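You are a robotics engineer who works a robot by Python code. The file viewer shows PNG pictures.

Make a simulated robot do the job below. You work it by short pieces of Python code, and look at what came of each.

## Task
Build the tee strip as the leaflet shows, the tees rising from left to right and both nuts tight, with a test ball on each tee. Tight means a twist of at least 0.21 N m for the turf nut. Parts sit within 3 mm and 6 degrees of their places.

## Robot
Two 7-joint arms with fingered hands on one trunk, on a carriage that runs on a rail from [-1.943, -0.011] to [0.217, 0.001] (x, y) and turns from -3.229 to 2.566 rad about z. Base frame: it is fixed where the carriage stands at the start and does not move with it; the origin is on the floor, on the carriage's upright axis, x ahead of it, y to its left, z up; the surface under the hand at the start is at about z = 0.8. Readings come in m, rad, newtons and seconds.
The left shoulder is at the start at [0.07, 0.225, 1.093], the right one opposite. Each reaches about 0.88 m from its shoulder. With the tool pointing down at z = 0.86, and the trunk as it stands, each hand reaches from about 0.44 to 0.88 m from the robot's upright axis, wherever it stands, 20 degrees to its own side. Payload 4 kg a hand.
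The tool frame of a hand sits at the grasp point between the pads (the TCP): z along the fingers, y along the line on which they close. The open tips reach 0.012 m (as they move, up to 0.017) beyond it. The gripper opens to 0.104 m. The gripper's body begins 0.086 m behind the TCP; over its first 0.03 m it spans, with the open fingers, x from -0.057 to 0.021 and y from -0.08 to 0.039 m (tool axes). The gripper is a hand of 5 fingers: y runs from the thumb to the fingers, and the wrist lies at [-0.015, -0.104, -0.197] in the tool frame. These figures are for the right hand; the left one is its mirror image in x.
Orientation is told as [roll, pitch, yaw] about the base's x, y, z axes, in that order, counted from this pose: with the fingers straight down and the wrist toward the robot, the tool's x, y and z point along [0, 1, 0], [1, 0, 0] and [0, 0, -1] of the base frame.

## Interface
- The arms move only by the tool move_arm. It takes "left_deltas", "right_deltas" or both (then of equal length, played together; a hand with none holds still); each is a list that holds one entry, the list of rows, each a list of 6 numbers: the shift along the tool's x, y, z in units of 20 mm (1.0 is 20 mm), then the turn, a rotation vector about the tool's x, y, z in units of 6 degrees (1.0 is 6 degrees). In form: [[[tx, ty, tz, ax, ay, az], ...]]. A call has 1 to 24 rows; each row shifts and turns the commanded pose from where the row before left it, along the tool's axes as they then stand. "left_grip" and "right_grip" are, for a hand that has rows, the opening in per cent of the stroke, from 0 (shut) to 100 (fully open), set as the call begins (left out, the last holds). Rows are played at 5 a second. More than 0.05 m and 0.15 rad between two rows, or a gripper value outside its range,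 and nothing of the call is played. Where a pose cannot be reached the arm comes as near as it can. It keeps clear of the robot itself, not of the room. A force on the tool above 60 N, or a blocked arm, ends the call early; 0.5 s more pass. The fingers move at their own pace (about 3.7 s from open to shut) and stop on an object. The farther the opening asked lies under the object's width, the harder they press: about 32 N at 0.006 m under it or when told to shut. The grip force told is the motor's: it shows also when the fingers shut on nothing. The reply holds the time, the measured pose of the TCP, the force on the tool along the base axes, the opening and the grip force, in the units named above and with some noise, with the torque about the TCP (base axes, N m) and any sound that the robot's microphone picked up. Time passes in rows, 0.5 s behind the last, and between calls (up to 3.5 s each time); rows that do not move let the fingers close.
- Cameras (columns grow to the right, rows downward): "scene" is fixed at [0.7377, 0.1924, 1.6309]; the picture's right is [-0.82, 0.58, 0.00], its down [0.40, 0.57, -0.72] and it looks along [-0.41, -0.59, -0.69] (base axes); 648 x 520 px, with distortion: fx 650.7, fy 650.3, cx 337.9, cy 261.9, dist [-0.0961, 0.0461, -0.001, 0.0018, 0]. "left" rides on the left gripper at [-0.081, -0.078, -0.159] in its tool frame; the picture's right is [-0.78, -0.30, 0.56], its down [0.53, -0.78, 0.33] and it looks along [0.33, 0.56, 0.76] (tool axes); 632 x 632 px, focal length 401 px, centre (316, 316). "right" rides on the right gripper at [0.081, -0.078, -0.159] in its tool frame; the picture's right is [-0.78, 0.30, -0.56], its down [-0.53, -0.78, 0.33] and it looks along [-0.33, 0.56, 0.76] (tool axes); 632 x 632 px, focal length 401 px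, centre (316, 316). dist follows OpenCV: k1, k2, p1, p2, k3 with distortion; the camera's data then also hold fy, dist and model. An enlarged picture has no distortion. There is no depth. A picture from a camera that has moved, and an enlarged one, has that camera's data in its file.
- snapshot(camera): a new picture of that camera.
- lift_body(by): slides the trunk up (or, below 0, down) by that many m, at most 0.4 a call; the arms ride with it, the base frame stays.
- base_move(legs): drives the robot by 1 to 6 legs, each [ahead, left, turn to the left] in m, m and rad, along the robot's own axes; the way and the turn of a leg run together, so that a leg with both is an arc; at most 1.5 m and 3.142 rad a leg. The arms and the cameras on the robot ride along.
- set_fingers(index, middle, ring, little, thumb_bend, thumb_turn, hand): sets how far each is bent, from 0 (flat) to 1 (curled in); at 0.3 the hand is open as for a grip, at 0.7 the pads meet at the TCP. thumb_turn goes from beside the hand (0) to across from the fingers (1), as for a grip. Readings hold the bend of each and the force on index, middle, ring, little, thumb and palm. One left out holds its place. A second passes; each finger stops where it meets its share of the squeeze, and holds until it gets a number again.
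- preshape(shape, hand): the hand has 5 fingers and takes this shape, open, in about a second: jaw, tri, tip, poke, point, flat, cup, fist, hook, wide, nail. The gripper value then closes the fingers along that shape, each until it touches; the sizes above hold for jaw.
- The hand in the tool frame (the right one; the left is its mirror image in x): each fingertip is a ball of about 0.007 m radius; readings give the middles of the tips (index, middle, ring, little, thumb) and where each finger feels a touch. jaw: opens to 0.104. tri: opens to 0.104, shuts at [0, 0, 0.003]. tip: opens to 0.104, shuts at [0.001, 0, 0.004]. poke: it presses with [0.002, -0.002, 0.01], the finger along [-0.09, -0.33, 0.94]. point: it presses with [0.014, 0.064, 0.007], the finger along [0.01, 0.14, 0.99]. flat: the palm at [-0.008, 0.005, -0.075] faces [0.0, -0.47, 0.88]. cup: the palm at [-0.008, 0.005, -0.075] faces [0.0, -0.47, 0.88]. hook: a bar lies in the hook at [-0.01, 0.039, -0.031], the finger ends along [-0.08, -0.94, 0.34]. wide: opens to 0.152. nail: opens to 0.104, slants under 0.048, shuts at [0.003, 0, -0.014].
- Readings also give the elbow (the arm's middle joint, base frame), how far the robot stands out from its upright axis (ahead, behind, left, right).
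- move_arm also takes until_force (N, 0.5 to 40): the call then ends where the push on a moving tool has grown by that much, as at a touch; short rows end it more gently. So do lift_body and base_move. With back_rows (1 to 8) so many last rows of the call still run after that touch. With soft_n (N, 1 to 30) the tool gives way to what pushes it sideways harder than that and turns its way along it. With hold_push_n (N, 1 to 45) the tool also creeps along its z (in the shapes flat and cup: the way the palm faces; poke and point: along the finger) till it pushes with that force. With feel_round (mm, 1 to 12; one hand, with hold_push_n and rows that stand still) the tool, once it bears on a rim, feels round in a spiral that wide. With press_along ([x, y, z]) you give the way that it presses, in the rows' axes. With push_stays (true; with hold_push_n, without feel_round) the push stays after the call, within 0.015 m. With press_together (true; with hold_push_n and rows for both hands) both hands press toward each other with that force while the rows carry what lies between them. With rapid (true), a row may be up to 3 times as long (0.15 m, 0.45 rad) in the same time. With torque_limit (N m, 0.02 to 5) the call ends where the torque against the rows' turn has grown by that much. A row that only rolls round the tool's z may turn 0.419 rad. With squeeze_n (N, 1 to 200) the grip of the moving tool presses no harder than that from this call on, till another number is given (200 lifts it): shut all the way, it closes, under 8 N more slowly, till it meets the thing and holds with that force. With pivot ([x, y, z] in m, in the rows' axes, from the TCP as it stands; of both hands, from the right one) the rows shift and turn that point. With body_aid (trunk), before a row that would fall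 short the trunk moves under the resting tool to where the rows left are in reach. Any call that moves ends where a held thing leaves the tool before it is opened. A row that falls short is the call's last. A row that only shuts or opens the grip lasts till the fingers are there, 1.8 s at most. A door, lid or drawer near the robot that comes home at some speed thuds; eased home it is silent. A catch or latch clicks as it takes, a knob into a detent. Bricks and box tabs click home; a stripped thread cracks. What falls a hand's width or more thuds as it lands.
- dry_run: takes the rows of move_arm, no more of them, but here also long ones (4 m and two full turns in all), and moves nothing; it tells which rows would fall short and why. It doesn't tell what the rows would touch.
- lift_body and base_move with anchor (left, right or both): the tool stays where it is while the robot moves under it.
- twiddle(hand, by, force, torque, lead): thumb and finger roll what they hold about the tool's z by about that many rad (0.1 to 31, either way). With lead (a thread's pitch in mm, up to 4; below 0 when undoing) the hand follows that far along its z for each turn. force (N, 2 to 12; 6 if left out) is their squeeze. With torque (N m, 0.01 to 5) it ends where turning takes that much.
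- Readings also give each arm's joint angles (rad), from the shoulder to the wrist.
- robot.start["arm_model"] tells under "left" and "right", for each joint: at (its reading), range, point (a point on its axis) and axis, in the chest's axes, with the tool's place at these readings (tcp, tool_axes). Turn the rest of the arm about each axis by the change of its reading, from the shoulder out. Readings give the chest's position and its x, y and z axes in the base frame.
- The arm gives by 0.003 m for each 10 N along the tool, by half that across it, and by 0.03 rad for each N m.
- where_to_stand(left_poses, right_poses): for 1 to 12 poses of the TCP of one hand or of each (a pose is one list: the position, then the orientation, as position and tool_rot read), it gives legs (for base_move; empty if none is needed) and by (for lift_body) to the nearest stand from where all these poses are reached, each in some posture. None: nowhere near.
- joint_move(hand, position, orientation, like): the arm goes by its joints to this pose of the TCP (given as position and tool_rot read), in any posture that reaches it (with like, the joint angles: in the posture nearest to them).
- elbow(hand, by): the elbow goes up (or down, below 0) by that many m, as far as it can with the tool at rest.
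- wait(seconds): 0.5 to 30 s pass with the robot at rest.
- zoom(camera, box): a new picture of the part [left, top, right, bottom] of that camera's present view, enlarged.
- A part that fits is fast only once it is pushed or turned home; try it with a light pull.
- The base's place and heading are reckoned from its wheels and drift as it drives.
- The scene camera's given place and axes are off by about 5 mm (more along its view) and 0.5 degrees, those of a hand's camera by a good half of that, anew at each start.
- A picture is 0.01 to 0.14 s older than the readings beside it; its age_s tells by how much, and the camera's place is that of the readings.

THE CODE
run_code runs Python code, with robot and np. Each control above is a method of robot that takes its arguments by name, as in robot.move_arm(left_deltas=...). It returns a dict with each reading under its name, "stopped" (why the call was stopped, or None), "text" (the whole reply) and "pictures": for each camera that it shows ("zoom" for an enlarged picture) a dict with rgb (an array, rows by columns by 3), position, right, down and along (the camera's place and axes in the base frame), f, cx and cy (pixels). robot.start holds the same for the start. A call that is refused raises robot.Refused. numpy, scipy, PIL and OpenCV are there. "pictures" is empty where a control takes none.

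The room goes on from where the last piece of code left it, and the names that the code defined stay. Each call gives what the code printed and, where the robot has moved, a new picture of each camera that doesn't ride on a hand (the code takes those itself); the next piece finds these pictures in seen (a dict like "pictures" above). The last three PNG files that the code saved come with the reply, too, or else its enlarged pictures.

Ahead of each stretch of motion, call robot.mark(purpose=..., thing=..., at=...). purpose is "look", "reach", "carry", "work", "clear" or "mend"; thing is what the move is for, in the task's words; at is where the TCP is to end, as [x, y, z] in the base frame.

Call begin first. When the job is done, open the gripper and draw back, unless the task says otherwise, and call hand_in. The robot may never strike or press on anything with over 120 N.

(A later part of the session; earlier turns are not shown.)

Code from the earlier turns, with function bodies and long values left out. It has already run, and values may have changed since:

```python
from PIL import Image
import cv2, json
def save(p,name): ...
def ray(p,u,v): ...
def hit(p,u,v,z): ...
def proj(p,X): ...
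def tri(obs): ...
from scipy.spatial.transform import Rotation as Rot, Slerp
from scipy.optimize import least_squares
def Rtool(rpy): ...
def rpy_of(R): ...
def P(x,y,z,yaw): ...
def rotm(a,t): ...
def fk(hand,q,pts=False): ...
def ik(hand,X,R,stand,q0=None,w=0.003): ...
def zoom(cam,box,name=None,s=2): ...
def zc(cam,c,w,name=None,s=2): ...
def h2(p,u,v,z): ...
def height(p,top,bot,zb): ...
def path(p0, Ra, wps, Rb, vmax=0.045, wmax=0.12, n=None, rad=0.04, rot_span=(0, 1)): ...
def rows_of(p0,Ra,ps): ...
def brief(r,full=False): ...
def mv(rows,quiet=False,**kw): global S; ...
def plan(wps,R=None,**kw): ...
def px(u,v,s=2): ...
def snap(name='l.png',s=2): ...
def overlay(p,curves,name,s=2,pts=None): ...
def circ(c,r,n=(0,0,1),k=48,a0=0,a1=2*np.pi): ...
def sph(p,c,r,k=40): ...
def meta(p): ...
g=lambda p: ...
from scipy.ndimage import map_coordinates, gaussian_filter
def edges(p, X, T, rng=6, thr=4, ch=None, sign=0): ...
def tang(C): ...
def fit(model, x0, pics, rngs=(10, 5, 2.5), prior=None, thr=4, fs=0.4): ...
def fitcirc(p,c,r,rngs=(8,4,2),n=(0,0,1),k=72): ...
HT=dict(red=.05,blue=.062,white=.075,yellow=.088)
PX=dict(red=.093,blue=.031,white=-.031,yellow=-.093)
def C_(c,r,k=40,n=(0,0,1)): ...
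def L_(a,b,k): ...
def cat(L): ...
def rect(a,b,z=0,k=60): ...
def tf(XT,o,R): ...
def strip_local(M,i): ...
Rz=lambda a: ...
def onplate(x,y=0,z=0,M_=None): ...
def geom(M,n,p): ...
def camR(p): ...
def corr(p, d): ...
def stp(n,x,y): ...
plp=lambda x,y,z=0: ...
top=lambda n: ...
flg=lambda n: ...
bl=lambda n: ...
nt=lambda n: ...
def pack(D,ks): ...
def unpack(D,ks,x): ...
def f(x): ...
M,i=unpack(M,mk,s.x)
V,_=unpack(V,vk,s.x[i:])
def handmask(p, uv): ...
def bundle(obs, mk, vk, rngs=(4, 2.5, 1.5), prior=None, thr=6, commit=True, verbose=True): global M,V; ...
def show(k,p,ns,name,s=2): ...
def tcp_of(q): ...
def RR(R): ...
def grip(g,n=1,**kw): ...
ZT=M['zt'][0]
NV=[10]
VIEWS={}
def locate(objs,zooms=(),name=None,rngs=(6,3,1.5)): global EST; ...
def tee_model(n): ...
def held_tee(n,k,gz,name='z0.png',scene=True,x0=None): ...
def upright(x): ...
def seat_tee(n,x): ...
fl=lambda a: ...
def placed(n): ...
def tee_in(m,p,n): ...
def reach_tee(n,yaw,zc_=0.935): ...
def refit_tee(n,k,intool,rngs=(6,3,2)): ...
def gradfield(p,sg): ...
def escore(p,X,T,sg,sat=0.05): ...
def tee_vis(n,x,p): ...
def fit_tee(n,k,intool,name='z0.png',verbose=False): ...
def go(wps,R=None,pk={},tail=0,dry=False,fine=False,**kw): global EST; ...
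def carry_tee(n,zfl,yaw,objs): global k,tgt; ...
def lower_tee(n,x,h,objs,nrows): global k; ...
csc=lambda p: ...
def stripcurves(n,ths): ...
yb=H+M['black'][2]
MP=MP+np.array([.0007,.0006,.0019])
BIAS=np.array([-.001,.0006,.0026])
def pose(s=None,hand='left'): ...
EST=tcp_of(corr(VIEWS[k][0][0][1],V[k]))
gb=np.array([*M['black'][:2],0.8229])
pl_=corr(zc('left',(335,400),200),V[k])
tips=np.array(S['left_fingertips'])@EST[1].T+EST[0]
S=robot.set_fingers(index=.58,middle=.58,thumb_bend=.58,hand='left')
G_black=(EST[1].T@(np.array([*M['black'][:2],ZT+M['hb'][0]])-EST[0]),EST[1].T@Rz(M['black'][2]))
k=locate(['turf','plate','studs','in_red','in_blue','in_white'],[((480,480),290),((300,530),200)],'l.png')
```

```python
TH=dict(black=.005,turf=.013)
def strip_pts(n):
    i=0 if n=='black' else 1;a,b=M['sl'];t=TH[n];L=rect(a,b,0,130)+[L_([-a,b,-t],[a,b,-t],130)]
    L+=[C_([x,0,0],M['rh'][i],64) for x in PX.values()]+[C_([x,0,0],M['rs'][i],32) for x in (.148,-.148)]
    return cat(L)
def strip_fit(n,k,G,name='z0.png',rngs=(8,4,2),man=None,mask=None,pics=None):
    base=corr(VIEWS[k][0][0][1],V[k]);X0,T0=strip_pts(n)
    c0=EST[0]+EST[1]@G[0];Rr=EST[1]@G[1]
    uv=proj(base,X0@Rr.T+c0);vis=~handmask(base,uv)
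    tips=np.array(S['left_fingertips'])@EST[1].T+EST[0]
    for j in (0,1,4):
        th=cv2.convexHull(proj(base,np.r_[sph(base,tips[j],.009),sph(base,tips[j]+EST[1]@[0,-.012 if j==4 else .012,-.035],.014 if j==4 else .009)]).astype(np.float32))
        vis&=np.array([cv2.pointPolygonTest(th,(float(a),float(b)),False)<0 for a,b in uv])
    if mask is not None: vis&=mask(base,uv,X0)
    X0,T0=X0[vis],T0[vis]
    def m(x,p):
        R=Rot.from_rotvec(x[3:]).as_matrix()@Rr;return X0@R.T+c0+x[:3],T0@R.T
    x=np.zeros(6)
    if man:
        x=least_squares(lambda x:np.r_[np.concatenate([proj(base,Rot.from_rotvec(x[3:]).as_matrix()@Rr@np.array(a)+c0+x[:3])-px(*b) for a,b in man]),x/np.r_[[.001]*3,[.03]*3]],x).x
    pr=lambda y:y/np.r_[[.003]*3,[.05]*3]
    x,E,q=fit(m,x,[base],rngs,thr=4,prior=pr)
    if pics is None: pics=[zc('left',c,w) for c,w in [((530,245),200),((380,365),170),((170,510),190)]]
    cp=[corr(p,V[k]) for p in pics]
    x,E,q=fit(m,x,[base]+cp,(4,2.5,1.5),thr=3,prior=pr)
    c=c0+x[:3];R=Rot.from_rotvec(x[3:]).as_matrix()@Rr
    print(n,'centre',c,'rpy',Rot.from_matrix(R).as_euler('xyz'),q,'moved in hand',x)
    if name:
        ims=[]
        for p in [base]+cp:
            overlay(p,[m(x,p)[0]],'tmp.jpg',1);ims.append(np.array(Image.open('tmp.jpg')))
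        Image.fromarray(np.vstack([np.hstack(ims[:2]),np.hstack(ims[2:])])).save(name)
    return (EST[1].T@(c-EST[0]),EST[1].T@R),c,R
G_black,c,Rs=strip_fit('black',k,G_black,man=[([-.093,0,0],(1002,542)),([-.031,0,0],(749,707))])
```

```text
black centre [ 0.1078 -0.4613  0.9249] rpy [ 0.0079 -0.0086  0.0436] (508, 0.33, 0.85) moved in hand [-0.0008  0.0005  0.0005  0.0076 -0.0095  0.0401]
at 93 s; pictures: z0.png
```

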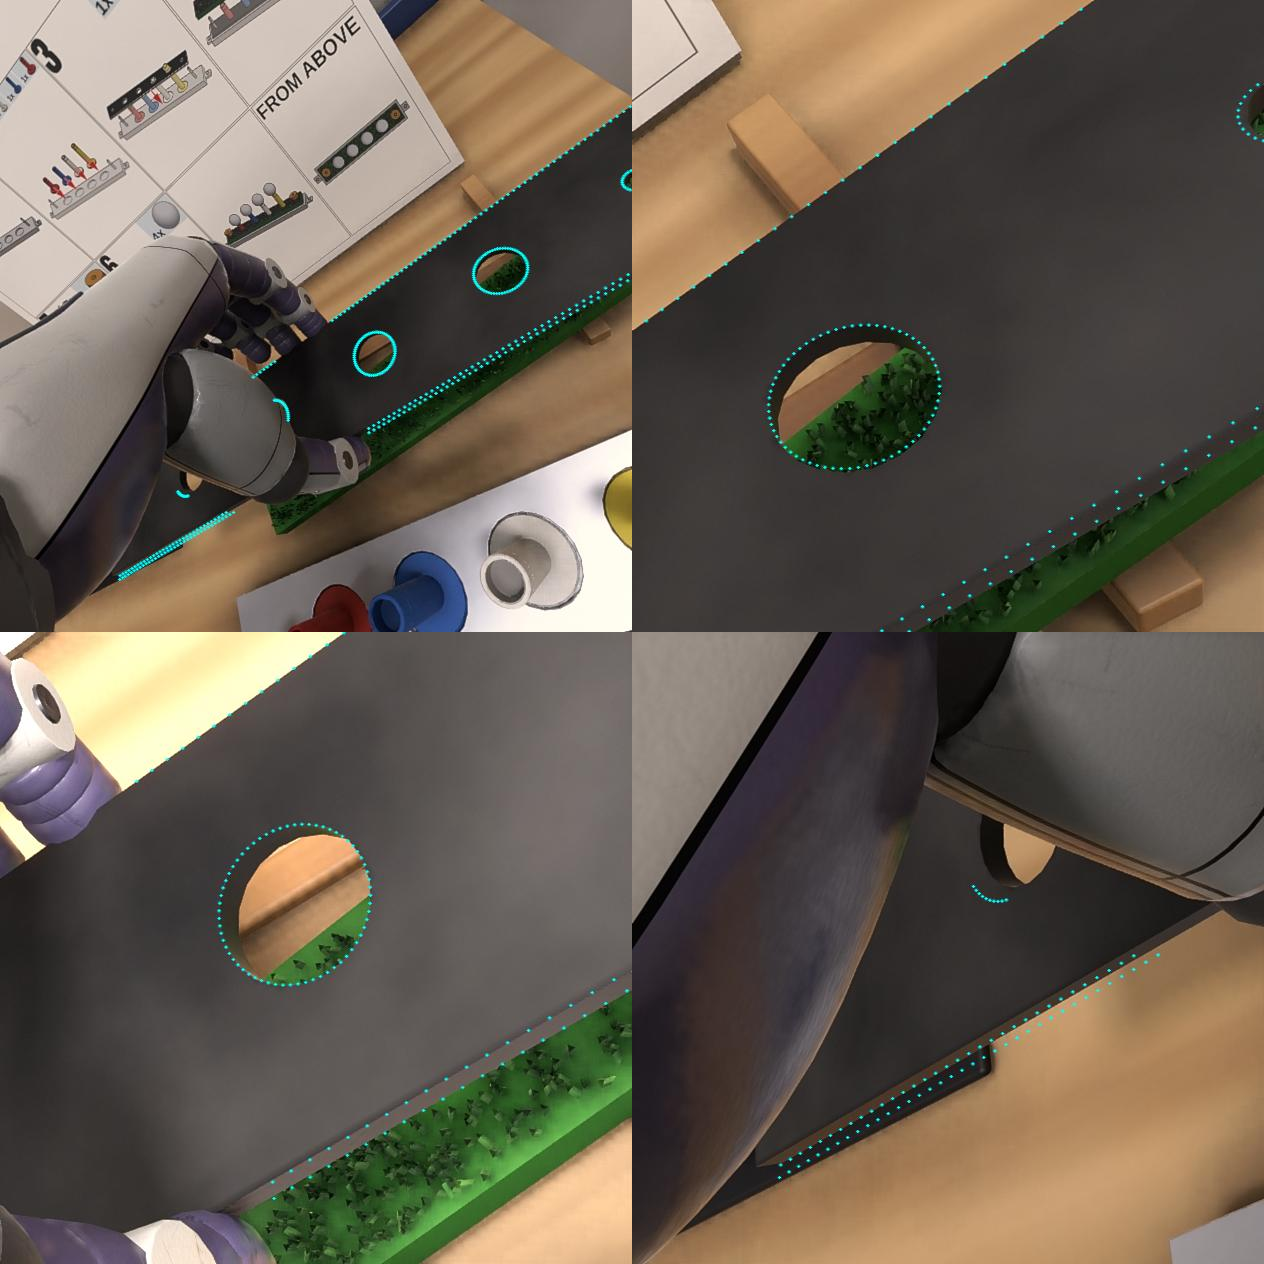

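```python
def strip_pts(n,camloc):
    # camloc: camera place in the strip's frame
    i=0 if n=='black' else 1;a,b=M['sl'];t=TH[n];L=rect(a,b,0,130)+[L_([-a,b,-t],[a,b,-t],130),L_([a,b,-t],[a,b,0],6)]
    for x,r,kk in [(x,M['rh'][i],64) for x in PX.values()]+[(x,M['rs'][i],32) for x in (.148,-.148)]:
        L.append(C_([x,0,0],r,kk))
        X,T=C_([x,0,-t],r,kk);U=X+(camloc-X)*(t/(camloc[2]+t));v=np.hypot(U[:,0]-x,U[:,1])<r-.0006
        L.append((X[v],T[v]))
    return cat(L)
POLY=np.array([(0,335),(145,240),(170,230),(215,235),(235,280),(240,360),(280,398),(300,440),(310,485),(285,510),(255,506),(166,462),(110,565),(50,632),(0,632)],np.float32)
def handmask(p,uv):
    if p['position'][0]>0.7: return np.zeros(len(uv),bool)
    u=(uv[:,0]-p['cx'])/p['f']*400.6+316;v=(uv[:,1]-p['cy'])/p['f']*400.6+316
    return np.array([cv2.pointPolygonTest(POLY,(float(a),float(b)),False)>=0 for a,b in zip(u,v)])
def strip_fit(n,k,G,name='z0.png',rngs=(5,3,2),man=None,mask=None,pics=None,r2=(4,2.5,1.5)):
    global SP
    base=corr(VIEWS[k][0][0][1],V[k])
    c0=EST[0]+EST[1]@G[0];Rr=EST[1]@G[1];X0,T0=strip_pts(n,Rr.T@(base['position']-c0))
    uv=proj(base,X0@Rr.T+c0);vis=~handmask(base,uv)
    tips=np.array(S['left_fingertips'])@EST[1].T+EST[0]
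    for j in (0,1,4):
        th=cv2.convexHull(proj(base,np.r_[sph(base,tips[j],.009),sph(base,tips[j]+EST[1]@[0,-.012 if j==4 else .012,-.035],.014 if j==4 else .009)]).astype(np.float32))
        vis&=np.array([cv2.pointPolygonTest(th,(float(a),float(b)),False)<0 for a,b in uv])
    if mask is not None: vis&=mask(base,uv,X0)
    X0,T0=X0[vis],T0[vis]
    def m(x,p):
        R=Rot.from_rotvec(x[3:]).as_matrix()@Rr;return X0@R.T+c0+x[:3],T0@R.T
    x=np.zeros(6)
    if pics is None: pics=[zc('left',c,w) for c,w in [((530,245),200),((380,365),170),((170,510),190)]]
    SP=pics;cp=[corr(p,V[k]) for p in pics];allp=[base]+cp
    pr=lambda y:y/np.r_[[.005]*3,[.2]*3]
    if man:
        x=least_squares(lambda x:np.r_[np.concatenate([proj(allp[i],Rot.from_rotvec(x[3:]).as_matrix()@Rr@np.array(a)+c0+x[:3])-b for i,a,b in man]),x/np.r_[[.001]*3,[.02]*3]],x).x
    else: x,E,q=fit(m,x,[base],rngs,thr=4,prior=pr)
    x,E,q=fit(m,x,allp,r2,thr=3,prior=pr)
    c=c0+x[:3];R=Rot.from_rotvec(x[3:]).as_matrix()@Rr
    print(n,'centre',c,'rpy',Rot.from_matrix(R).as_euler('xyz'),q,'moved in hand',x)
    if name:
        ims=[]
        for p in allp:
            overlay(p,[m(x,p)[0]],'tmp.bmp',1);ims.append(np.array(Image.open('tmp.bmp')))
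        Image.fromarray(np.vstack([np.hstack(ims[:2]),np.hstack(ims[2:])])).save(name)
    return (EST[1].T@(c-EST[0]),EST[1].T@R),c,R
G_black,c,Rs=strip_fit('black',k,G_black,man=[(1,[-.093,0,0],(221,397)),(2,[-.031,0,0],(295,272)),(3,[.168,.028,-.005],(134,535)),(3,[.168,.028,0],(125,531))])
```

```text
black centre [ 0.108  -0.4621  0.9237] rpy [-0.0026  0.0149  0.0265] (813, 0.33, 0.92) moved in hand [ 0.0002 -0.0008 -0.0012 -0.0113  0.0231 -0.0171]
at 93 s; pictures: z0.png
```

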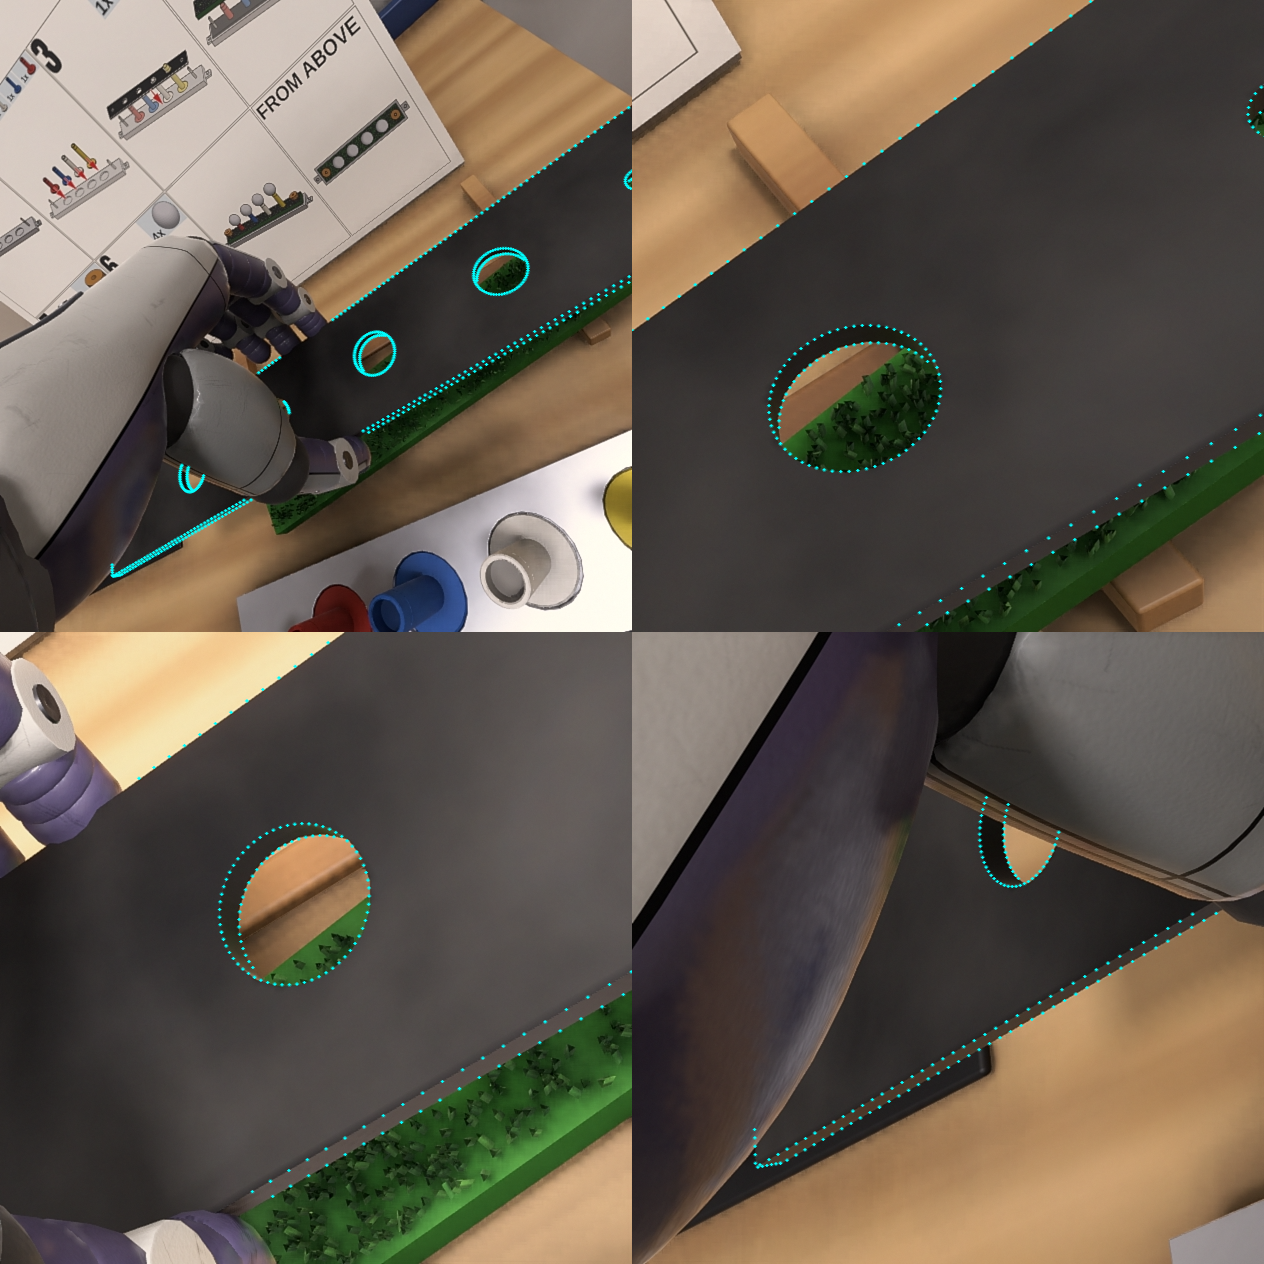

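```python
def gray(p):
    a=np.log(cv2.cvtColor(p['rgb'],cv2.COLOR_RGB2GRAY).astype(np.float32)+30)
    return a
def norm8(a):
    a=a-gaussian_filter(a,8);return np.clip(128+a*110,0,255).astype(np.uint8)
def Kof(p): return np.array([[p['f'],0,p['cx']],[0,p['f'],p['cy']],[0,0,1.]])
def homog(a,b,pl):
    n,d=pl;Ra,Rb=camR(a),camR(b)
    return Kof(b)@Rb.T@(np.eye(3)+np.outer(a['position']-b['position'],n)/(d-n@a['position']))@Ra@np.linalg.inv(Kof(a))
def onplane(p,uv,pl):
    n,d=pl;D=np.c_[uv,np.ones(len(uv))]@np.linalg.inv(Kof(p)).T@camR(p).T
    return p['position']+D*((d-n@p['position'])/(D@n))[:,None]
BIG=np.array([(0,320),(140,228),(200,222),(290,245),(345,310),(365,420),(400,560),(0,632)],np.float32)
def free(uv): return np.array([cv2.pointPolygonTest(BIG,(float(a),float(b)),False)<0 and 10<a<622 and 10<b<622 for a,b in uv])
def track(ref,cur,pl):
    Hm=homog(ref,cur,pl);w=norm8(cv2.warpPerspective(gray(ref),Hm,(632,632),flags=cv2.INTER_CUBIC,borderMode=cv2.BORDER_REPLICATE));c=norm8(gray(cur))
    pts=cv2.goodFeaturesToTrack(w,900,0.02,7,blockSize=5)[:,0]
    X=onplane(cur,pts,pl);ok=(X[:,0]>-.015)&(X[:,0]<.385)&(X[:,2]>ZT+.03)&(X[:,2]<1.055)&free(pts)&free(proj(ref,X))
    pts,X=pts[ok],X[ok]
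    q,st,er=cv2.calcOpticalFlowPyrLK(w,c,pts[:,None].astype(np.float32),None,winSize=(15,15),maxLevel=2,criteria=(3,40,0.003))
    ok=(st[:,0]>0)&(er[:,0]<14)
    return X[ok],q[ok,0].astype(float)
vw=lambda v:corr(VIEWS[v][0][0][1],V[v])
A_=np.array([.2734,-.6274,.803]);B_=np.array([-.0247,-.6292,.803]);C__=np.array([-.022,-.778,1.066])
nn=np.cross(B_-A_,C__-A_);nn/=np.linalg.norm(nn);LP=(nn,nn@A_)
for it in range(3):
    P3=[]
    for a,b in [('V12','V23'),('V15','V27'),('V22','V15'),('V23','V31')]:
        X,q=track(vw(a),vw(b),LP);ua=proj(vw(a),X);va,vb=vw(a),vw(b)
        T3=[tri([(va,*u),(vb,*w)]) for u,w in zip(ua,q)];P3+=[t for t,e in T3 if e[0]<.0003]
    P3=np.array(P3)
    s=least_squares(lambda y:(P3[:,1]-(y[0]+y[1]*P3[:,0]+y[2]*(P3[:,2]-.9)))/.0005,[-.68,0,-.57],loss='cauchy')
    y=s.x;nn=np.array([-y[1],1,-y[2]]);L=np.linalg.norm(nn);LP=(nn/L,(y[0]-.9*y[2])/L);print(len(P3),y,np.median(np.abs(s.fun))*.5)
for a,b in [('V23','V35'),('V27','V35'),('V23','V27')]:
    X,q=track(vw(a),vw(b),LP);r=proj(vw(b),X)-q;print(a,b,len(X),np.median(r,0),np.median(np.abs(r-np.median(r,0)),0))
def locate(objs,zooms=(),name=None,rngs=(5,3,1.5),leaf=True,verbose=False):
    global EST
    NV[0]+=1;k='V%d'%NV[0];V[k]=np.zeros(6)
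    p=snap(None);ob=[(k,p,objs)];pr=None
    if leaf:
        for it in range(2):
            tr=[track(vw(a),corr(p,V[k]),LP) for a in ('V23','V15')];X=np.concatenate([t[0] for t in tr]);q=np.concatenate([t[1] for t in tr])
            def lr(d):
                r=(proj(corr(p,d),X)-q).ravel();return np.sign(r)*.3*np.sqrt(np.log1p((r/.3)**2))/.6
            V[k]=least_squares(lambda d:np.r_[(proj(corr(p,d),X)-q).ravel()/.5,d/np.r_[[.001]*3,[.003]*3]],V[k],x_scale=1e-3,loss='soft_l1').x
        pr=lambda m,v:lr(v[k])
    bundle(ob,[],[k],rngs=(3,1.5) if leaf else rngs,verbose=False,prior=pr)
    for c,w in zooms: ob.append((k,zc('left',c,w),objs))
    bundle(ob,[],[k],rngs=(3,1.5),verbose=verbose,prior=pr)
    EST=tcp_of(corr(p,V[k]));VIEWS[k]=(ob,dict(S),EST)
    print(k,'TCP by camera',EST[0],rpy_of(EST[1]),'minus reading',EST[0]-pose()[0],rpy_of(EST[1])-S['left_tool_rot'],('leaf',len(X),round(float(np.median(np.abs(proj(corr(p,V[k]),X)-q))),2)) if leaf else '')
    if name: show(k,p,objs,name)
    return k
k=locate(['plate','in_blue','in_white'],[((480,480),290),((300,530),200)],verbose=True)
G_black,c,Rs=strip_fit('black',k,G_black,name=None)
```

```text
176 [-0.679   0.0091 -0.5622] 0.2718874140321681
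180 [-0.6791  0.0095 -0.5637] 0.3333066845959687
181 [-0.6791  0.0095 -0.5638] 0.341086367095067
V23 V35 94 [-0.3232  0.2356] [0.0692 0.2127]
V27 V35 125 [-0.4394  0.2508] [0.0542 0.1463]
V23 V27 78 [ 0.0617 -0.0726] [0.0353 0.0369]
V36/plate:53,0.41 V36/in_blue:54,0.21 V36/in_white:61,0.34 V36/plate:31,0.10 V36/in_blue:48,0.42 V36/in_white:64,0.26 V36/plate:28,0.38 V36/in_blue:30,0.55
{} {'V36': array([-0.0006, -0.0006, -0.0014,  0.0014, -0.0003,  0.002 ])}
V36 TCP by camera [ 0.1088 -0.4611  0.924 ] [-0.004  -0.0024 -1.5687] minus reading [-0.0006 -0.0002  0.    ] [ 0.002  -0.0004  0.0023] ('leaf', 151, 0.09)
black centre [ 0.1081 -0.4621  0.9237] rpy [-0.0028  0.0163  0.0272] (801, 0.32, 0.92) moved in hand [ 0.      0.      0.      0.0001  0.0001 -0.    ]
at 93 s; pictures: 238_zoom.png, 239_zoom.png, 240_zoom.png
```

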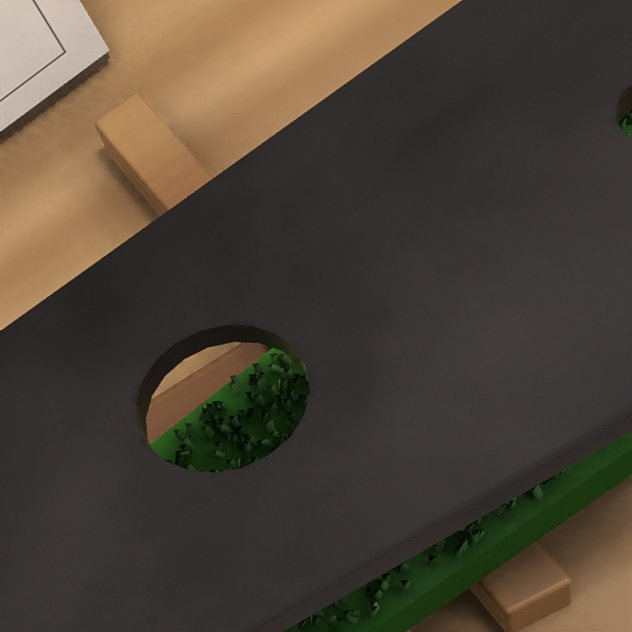

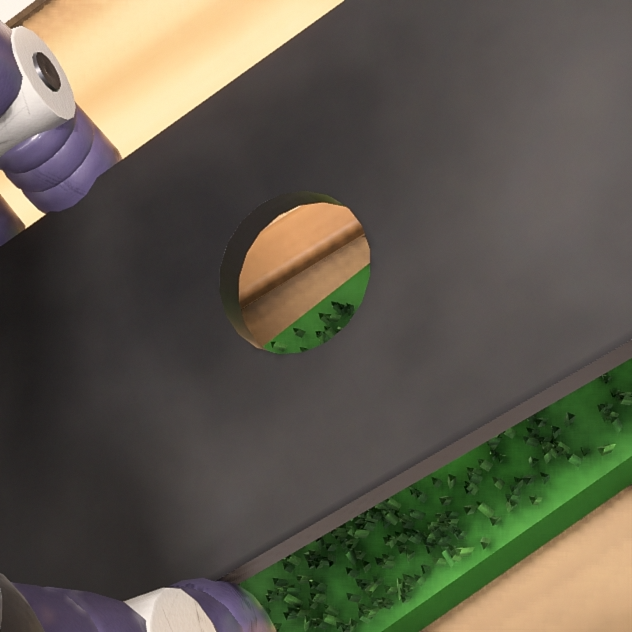

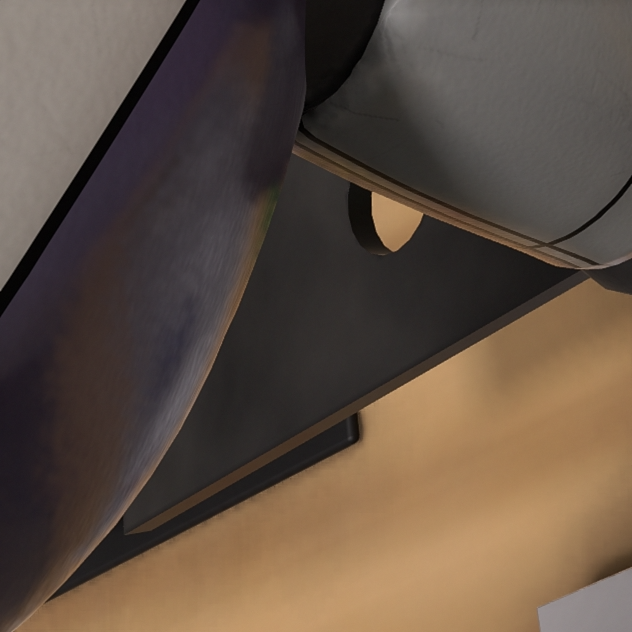

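```python
M['in_yellow']=onplate(PX['yellow'])[:2]+[.0005,-.0001]
ZP=onplate(0)[2];TOP={n:ZP-M['dp'][0]+HT[n] for n in HT};print(TOP)
def hand_for(G,c,R): 
    Rh=R@G[1].T;return np.array(c)-Rh@G[0],Rh
def report(n,c,R):
    out=[]
    for t in HT:
        h=c+R@np.array([PX[t],0,-TH[n]]);out.append((t,np.round((h-[*M['in_'+t],TOP[t]])*1000,1).tolist()))
    for x in (.148,-.148):
        h=c+R@np.array([x,0,-TH[n]]);out.append((x,np.round((h-onplate(x,0,M['hs'][0]))*1000,1).tolist()))
    print(out)
p1,Rh=hand_for(G_black,onplate(0.0001,-.0003,TOP['yellow']-ZP+.005+.006),Rz(M['plate'][2]))
go([[*p1[:2],.926],p1],Rh,dict(vmax=.02,rad=.01),fine=True)
k=locate(['plate','turf'],[((480,470),290),((450,150),260)],'l.png',verbose=True)
G_black,c,Rs=strip_fit('black',k,G_black);report('black',c,Rs)
```

```text
{'red': np.float64(0.8644144827569044), 'blue': np.float64(0.8764144827569043), 'white': np.float64(0.8894144827569043), 'yellow': np.float64(0.9024144827569043)}
t 95.5 stop: None pos [0.1098, -0.3688, 0.911] rot [0.012, 0.001, -1.588] F [-0.5, 0.4, -2.5] T [0.02, 0.01, -0.01] w 0.0516 gf 8.5 ff [5.0, 3.5, 0.0, 0.1, 8.3, 0.0]
    ['left_touch: [[-0.0071, 0.0296, 0.0049], [0.0111, 0.029, 0.0045], -, -, [-0.0023, -0.0262, 0.004]]', "left joints allow a turn about the tool's z of: [1.222, -0.873]"]
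V37/plate:66,0.21 V37/turf:223,0.24 V37/plate:35,0.12 V37/turf:165,0.13
{} {'V37': array([ 0.0007, -0.0003, -0.0007,  0.0004, -0.001 ,  0.0005])}
V37 TCP by camera [ 0.1091 -0.3677  0.9137] [ 0.0124  0.0034 -1.5879] minus reading [0.0003 0.0005 0.0001] [0.0004 0.0024 0.0001] ('leaf', 190, 0.05)
black centre [ 0.1085 -0.3688  0.9132] rpy [-0.0023  0.0027  0.0089] (816, 0.34, 0.93) moved in hand [-0.     -0.0001 -0.0001 -0.0049  0.0029  0.0009]
[('red', [0.8, 0.3, 43.5]), ('blue', [1.0, 0.1, 31.7]), ('white', [-0.1, -0.5, 18.9]), ('yellow', [-0.2, -1.2, 6.1]), (0.148, [0.2, 0.3, 49.3]), (-0.148, [0.3, -1.6, 50.1])]
at 96 s; pictures: scene, l.png, z0.png
```

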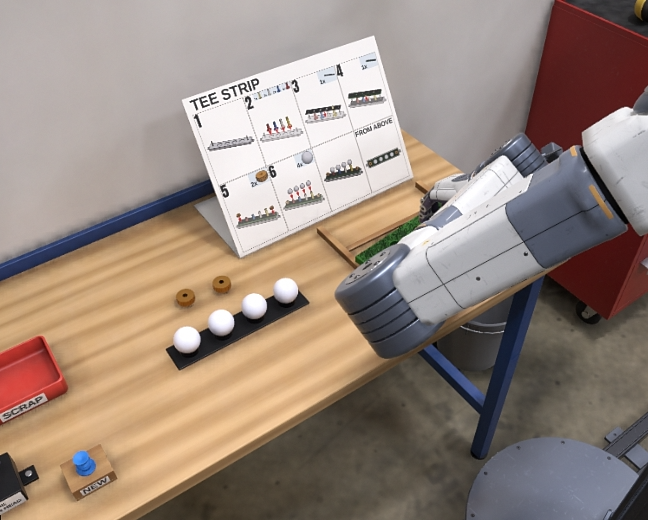

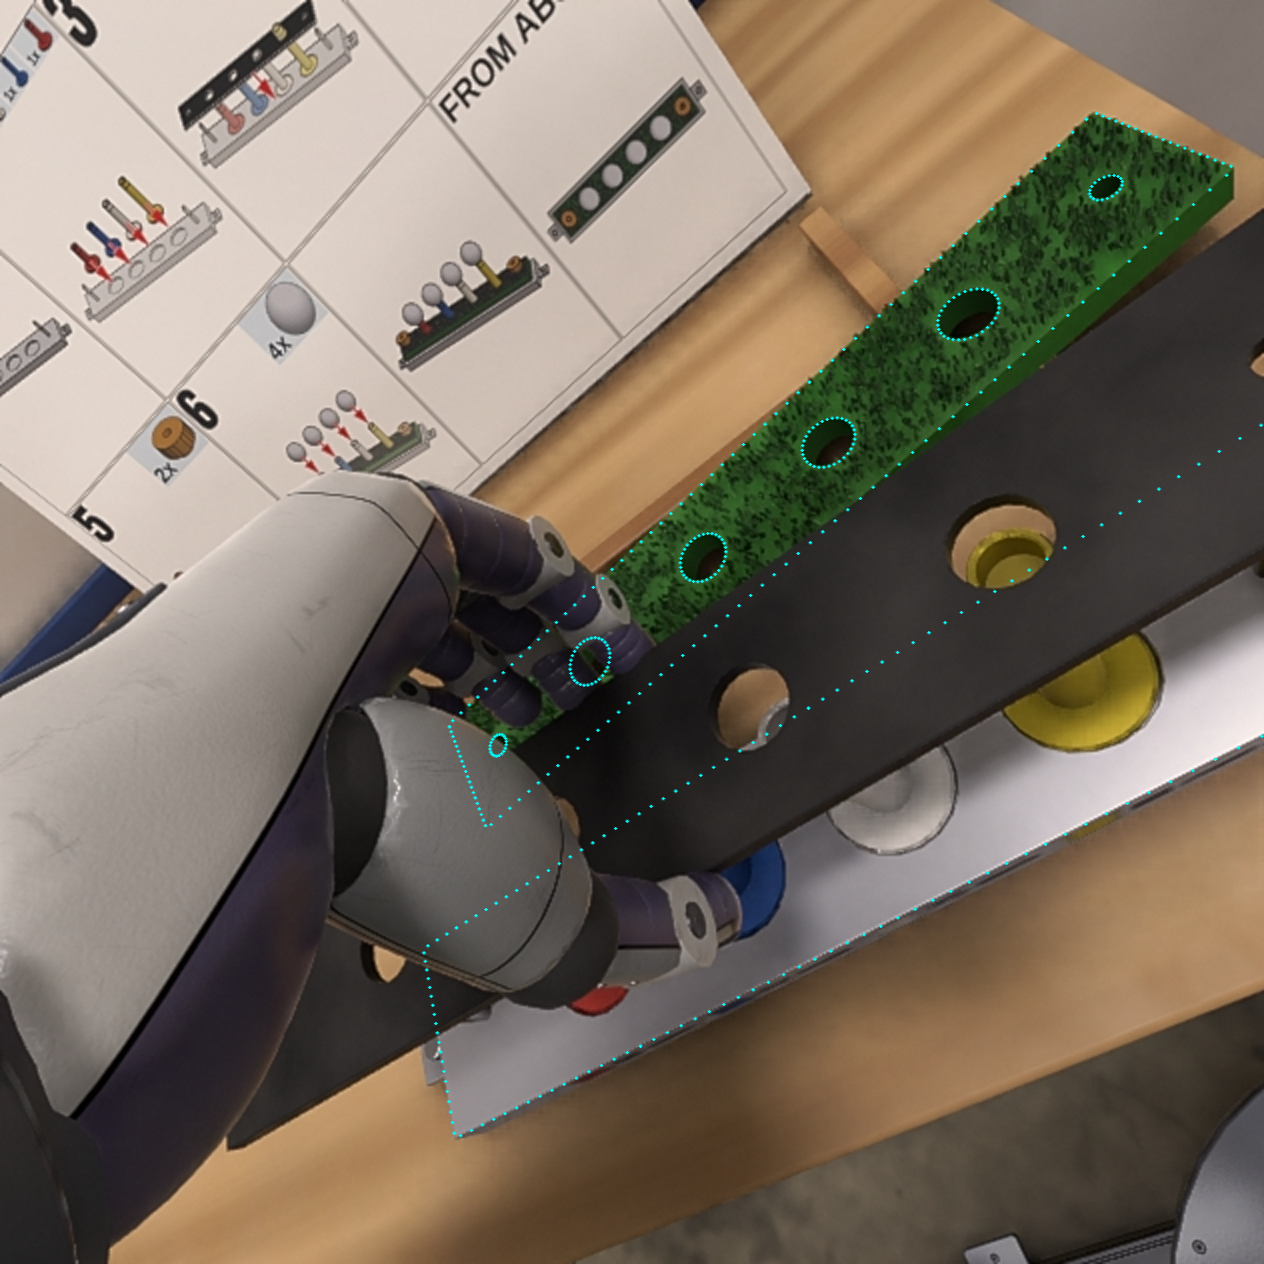

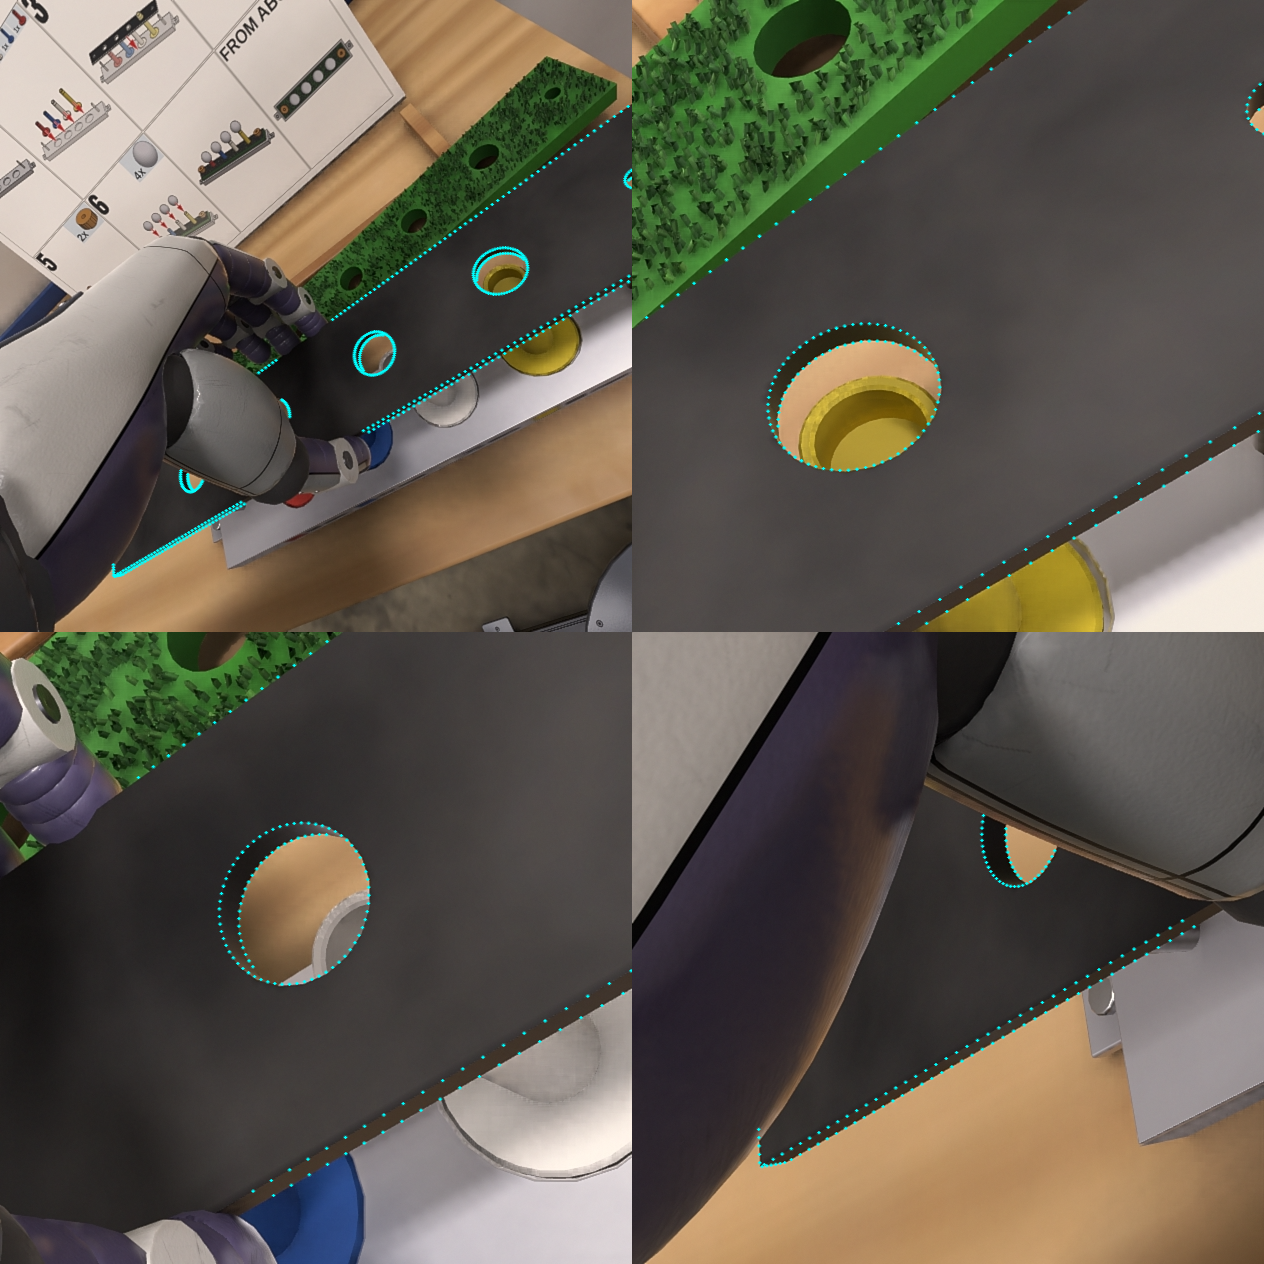

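```python
def top_fit(t,k,n,c,R,name=None):
    base=corr(VIEWS[k][0][0][1],V[k]);o=np.array([*M['in_'+t],TOP[t]])
    p=corr(zc('left',proj(base,o),106),V[k])
    X,T=C_(o,M['ri'][0],90);cam=p['position'];vis=np.ones(len(X),bool)
    for dz in (0,-TH[n]):
        h=c+R@np.array([PX[t],0,dz])
        if h[2]>o[2]:
            U=X+(cam-X)*((h[2]-o[2])/(cam[2]-o[2]));vis&=np.linalg.norm((U-h)[:,:2],axis=1)<.0092
    X,T=X[vis],T[vis]
    m=lambda x,p:(X+[x[0],x[1],0],T)
    x,E,q=fit(m,[0,0],[p],(8,4,2),thr=3);print(t,'top seen off by mm',x*1000,q)
    if name: overlay(p,[m(x,p)[0],circ(c+R@np.array([PX[t],0,0]),.01)],name)
    return x
top_fit('yellow',k,'black',c,Rs);top_fit('white',k,'black',c,Rs)
def strip_step(n,G,zb,dx,dy,objs,nrows,force=3,dyaw=0,lat=.3):
    global k
    p1,Rh=hand_for(G,onplate(dx,dy,zb-ZP+TH[n]),Rz(M['plate'][2]+dyaw));p0=EST[0]
    go([[*p1[:2],p0[2]+(p1[2]-p0[2])*lat],p1],Rh,dict(n=nrows,rad=.0005,rot_span=(0,.5)),until_force=force)
    print('aim',p1,rpy_of(Rh))
    k=locate(objs,[((480,470),290),((450,150),260)])
    G,c,R=strip_fit(n,k,G);report(n,c,R);return G,c,R
G_black,c,Rs=strip_step('black',G_black,TOP['yellow']+.0015,.0003,-.0002,['plate','turf'],3)
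top_fit('yellow',k,'black',c,Rs,'z1.png');
```

```text
yellow top seen off by mm [ 0.2397 -0.0389] (45, 0.15, 1.0)
white top seen off by mm [0.3419 0.1885] (21, 0.09, 1.0)
t 96.5 stop: None pos [0.1112, -0.3674, 0.9091] rot [0.012, 0.001, -1.598] F [0.0, -0.9, -1.5] T [0.0, 0.0, 0.01] w 0.0516 gf 8.5 ff [4.9, 3.3, 0.1, 0.1, 8.2, 0.0]
    ['left_touch: [[-0.0071, 0.0302, 0.0049], [0.0109, 0.0288, 0.0046], -, -, [-0.0014, -0.0257, 0.0045]]', "left joints allow a turn about the tool's z of: [1.222, -0.873]"]
aim [ 0.1091 -0.3673  0.9094] [ 0.0151  0.0057 -1.5945]
V38 TCP by camera [ 0.1094 -0.3672  0.9101] [ 0.0123  0.004  -1.5966] minus reading [-0.0008 -0.0004 -0.0016] [0.0003 0.003  0.0014] ('leaf', 197, 0.04)
black centre [ 0.1087 -0.3683  0.9096] rpy [-0.0014 -0.0012  0.0003] (819, 0.35, 0.92) moved in hand [-0.      0.      0.      0.0002 -0.004   0.0001]
[('red', [1.1, 0.0, 40.3]), ('blue', [1.3, 0.4, 28.2]), ('white', [0.2, 0.3, 15.1]), ('yellow', [0.0, 0.2, 2.1]), (0.148, [0.5, -0.4, 46.3]), (-0.148, [0.5, 0.2, 45.9])]
yellow top seen off by mm [ 0.2566 -0.0501] (65, 0.16, 1.0)
at 97 s; pictures: scene, z0.png, z1.png
```

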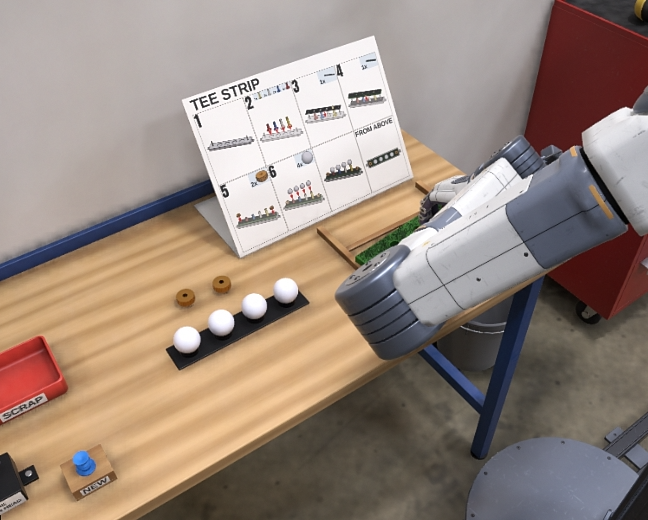

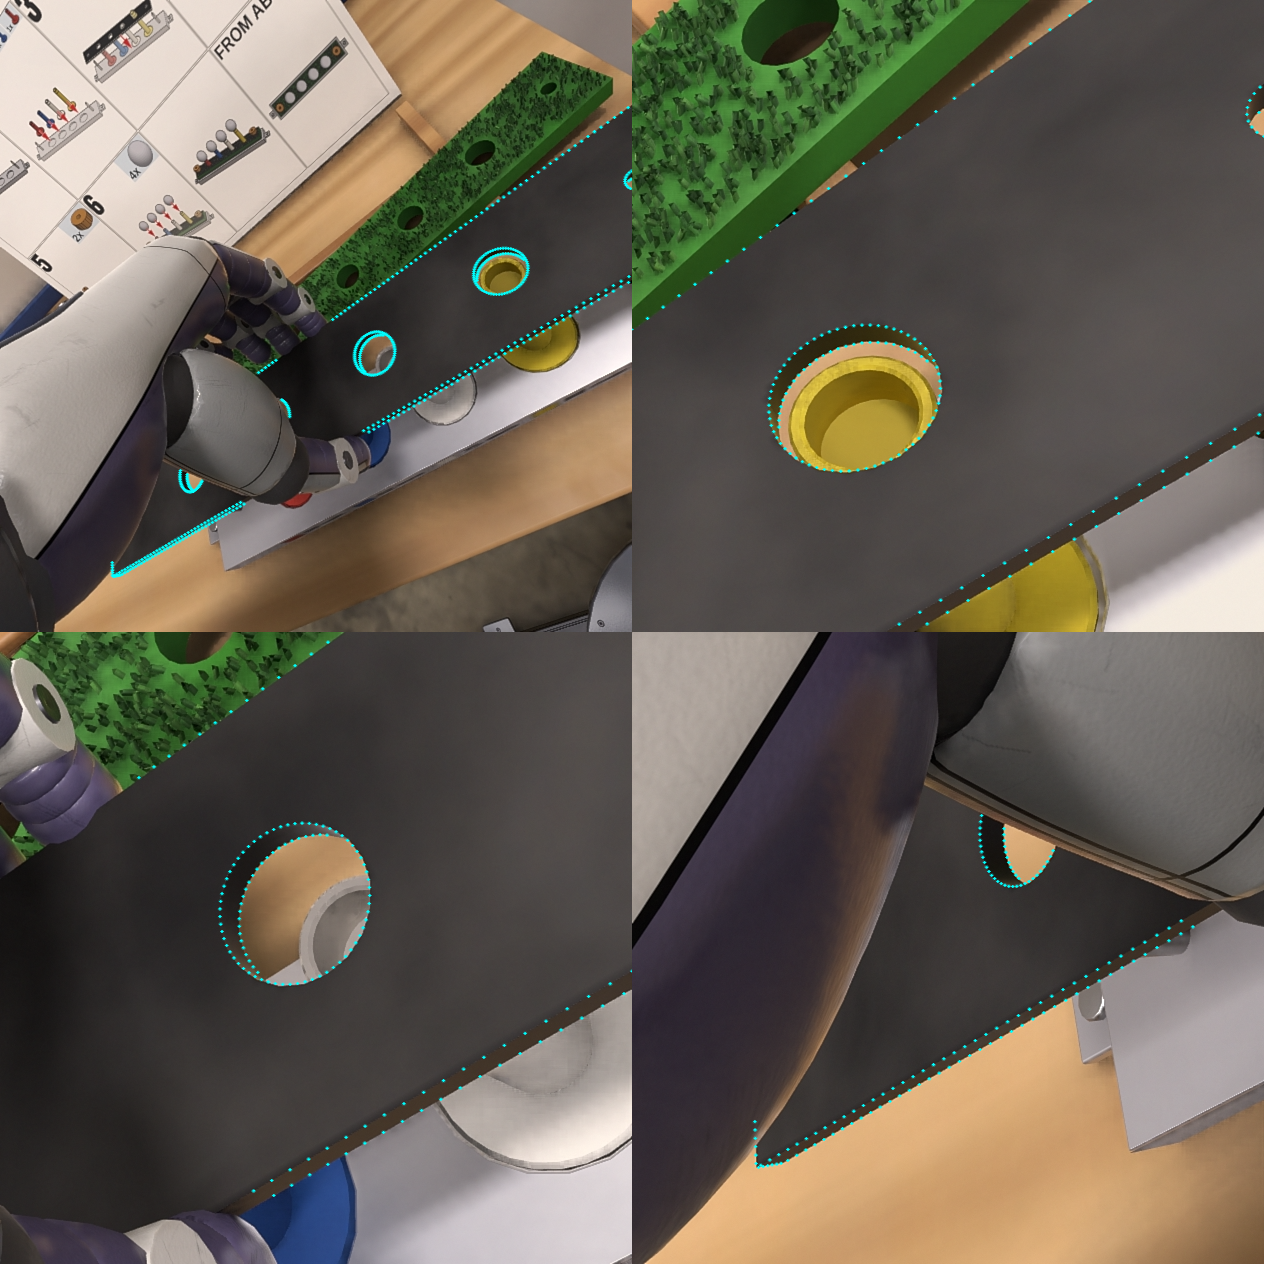

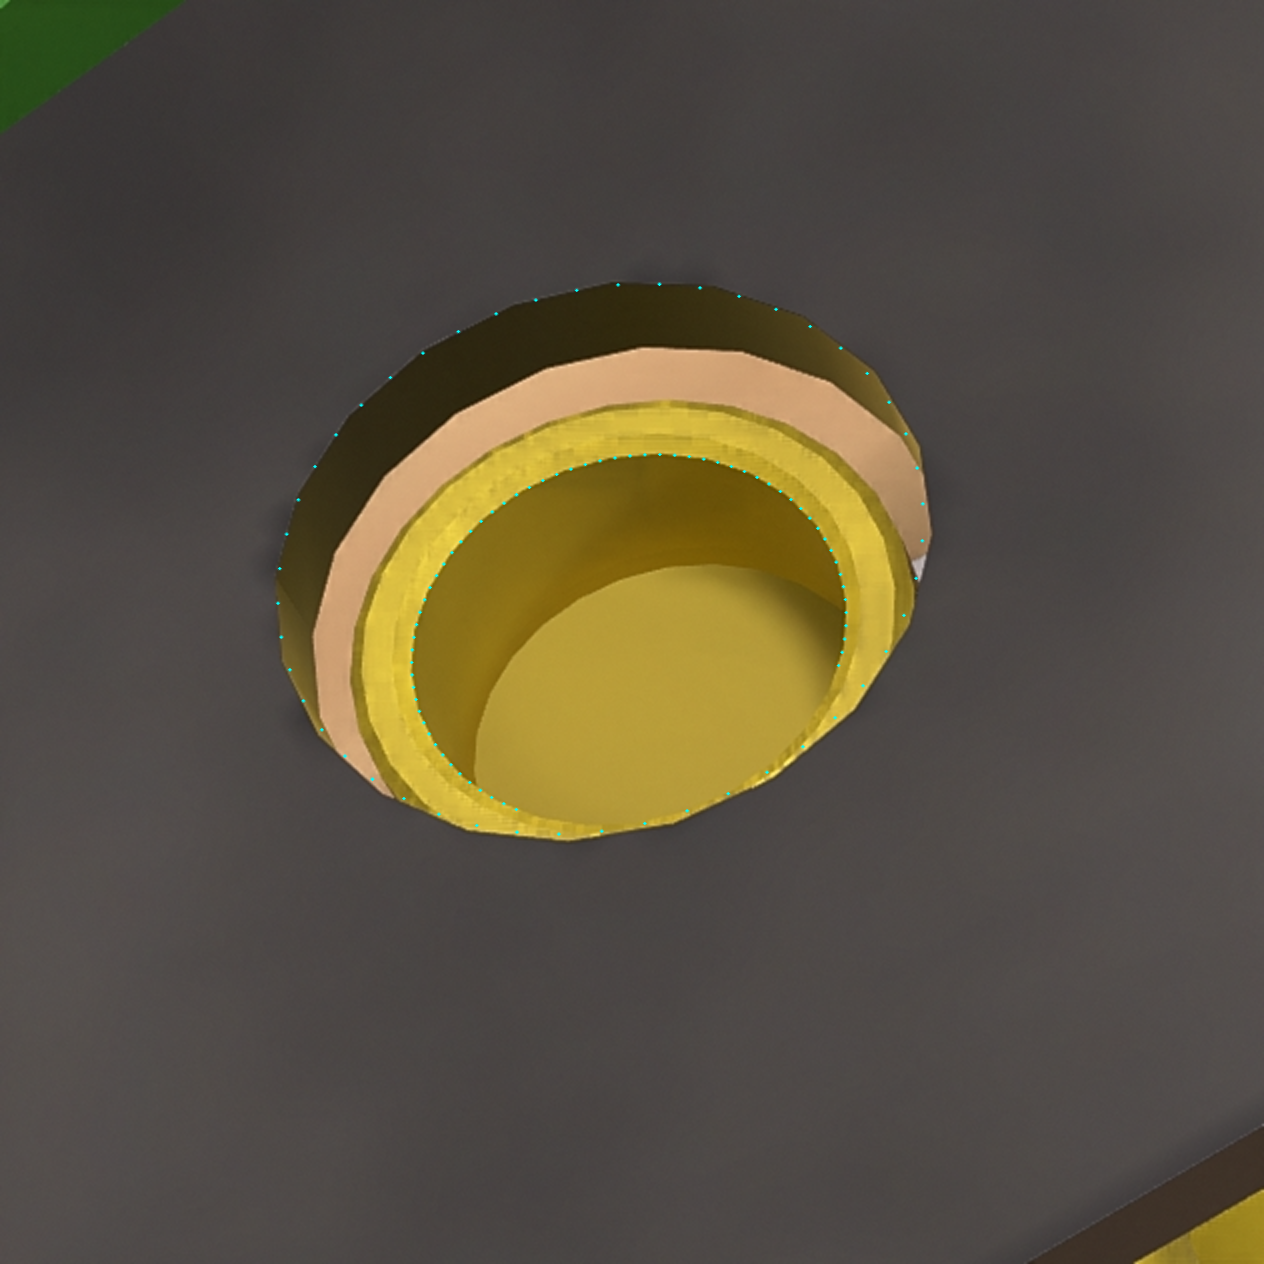

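```python
def strip_look(n,G,objs):
    global k
    k=locate(objs,[((480,470),290),((450,150),260)])
    G,c,R=strip_fit(n,k,G,mask=teemask(G,n));report(n,c,R);return G,c,R
def teemask(G,n):
    def f(base,uv,X0):
        vis=np.ones(len(uv),bool);z=(EST[0]+EST[1]@G[0])[2]
        for t in HT:
            if TOP[t]>z-TH[n]:
                zl=min(z,TOP[t]-.0005)
                h=cv2.convexHull(proj(base,np.r_[circ([*M['in_'+t],zl],.0093),circ([*M['in_'+t],TOP[t]],.0098)]).astype(np.float32))
                vis&=np.array([cv2.pointPolygonTest(h,(float(a),float(b)),False)<0 for a,b in uv])
        return vis
    return f
p=EST[0]
go([p+[0,-.0002,-.004],p+[0,-.0002,-.018],p+[-.0007,-.0003,-.0262]],None,dict(n=9,rad=.001),until_force=3)
G_black,c,Rs=strip_look('black',G_black,['plate','turf'])
top_fit('yellow',k,'black',c,Rs);top_fit('white',k,'black',c,Rs);
```

```text
t 98.6 stop: None pos [0.1095, -0.3679, 0.8808] rot [0.012, 0.001, -1.598] F [-0.1, -0.4, -1.8] T [0.01, 0.02, 0.03] w 0.0516 gf 8.5 ff [4.8, 3.4, 0.0, 0.1, 8.2, 0.0]
    ['left_touch: [[-0.0072, 0.0308, 0.0051], [0.0108, 0.0291, 0.0046], -, -, [-0.0013, -0.0264, 0.0044]]', "left joints allow a turn about the tool's z of: [1.222, -1.047]"]
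V39 TCP by camera [ 0.1085 -0.3671  0.8835] [ 0.0125  0.004  -1.5965] minus reading [-0.      0.0002  0.0001] [0.0005 0.003  0.0015] ('leaf', 194, 0.05)
black centre [ 0.1077 -0.3682  0.8829] rpy [ 0.002  -0.011   0.0007] (613, 0.27, 0.94) moved in hand [-0.0001 -0.     -0.0001  0.0035 -0.0097  0.0003]
[('red', [0.1, 0.2, 14.5]), ('blue', [0.3, 0.6, 1.9]), ('white', [-0.7, 0.4, -11.8]), ('yellow', [-0.9, 0.3, -25.5]), (0.148, [-0.4, -0.2, 21.1]), (-0.148, [-0.4, 0.3, 17.8])]
yellow top seen off by mm [ 0.1998 -0.0472] (89, 0.22, 1.0)
white top seen off by mm [0.3433 0.1919] (90, 0.28, 1.0)
at 99 s; pictures: scene, z0.png
```

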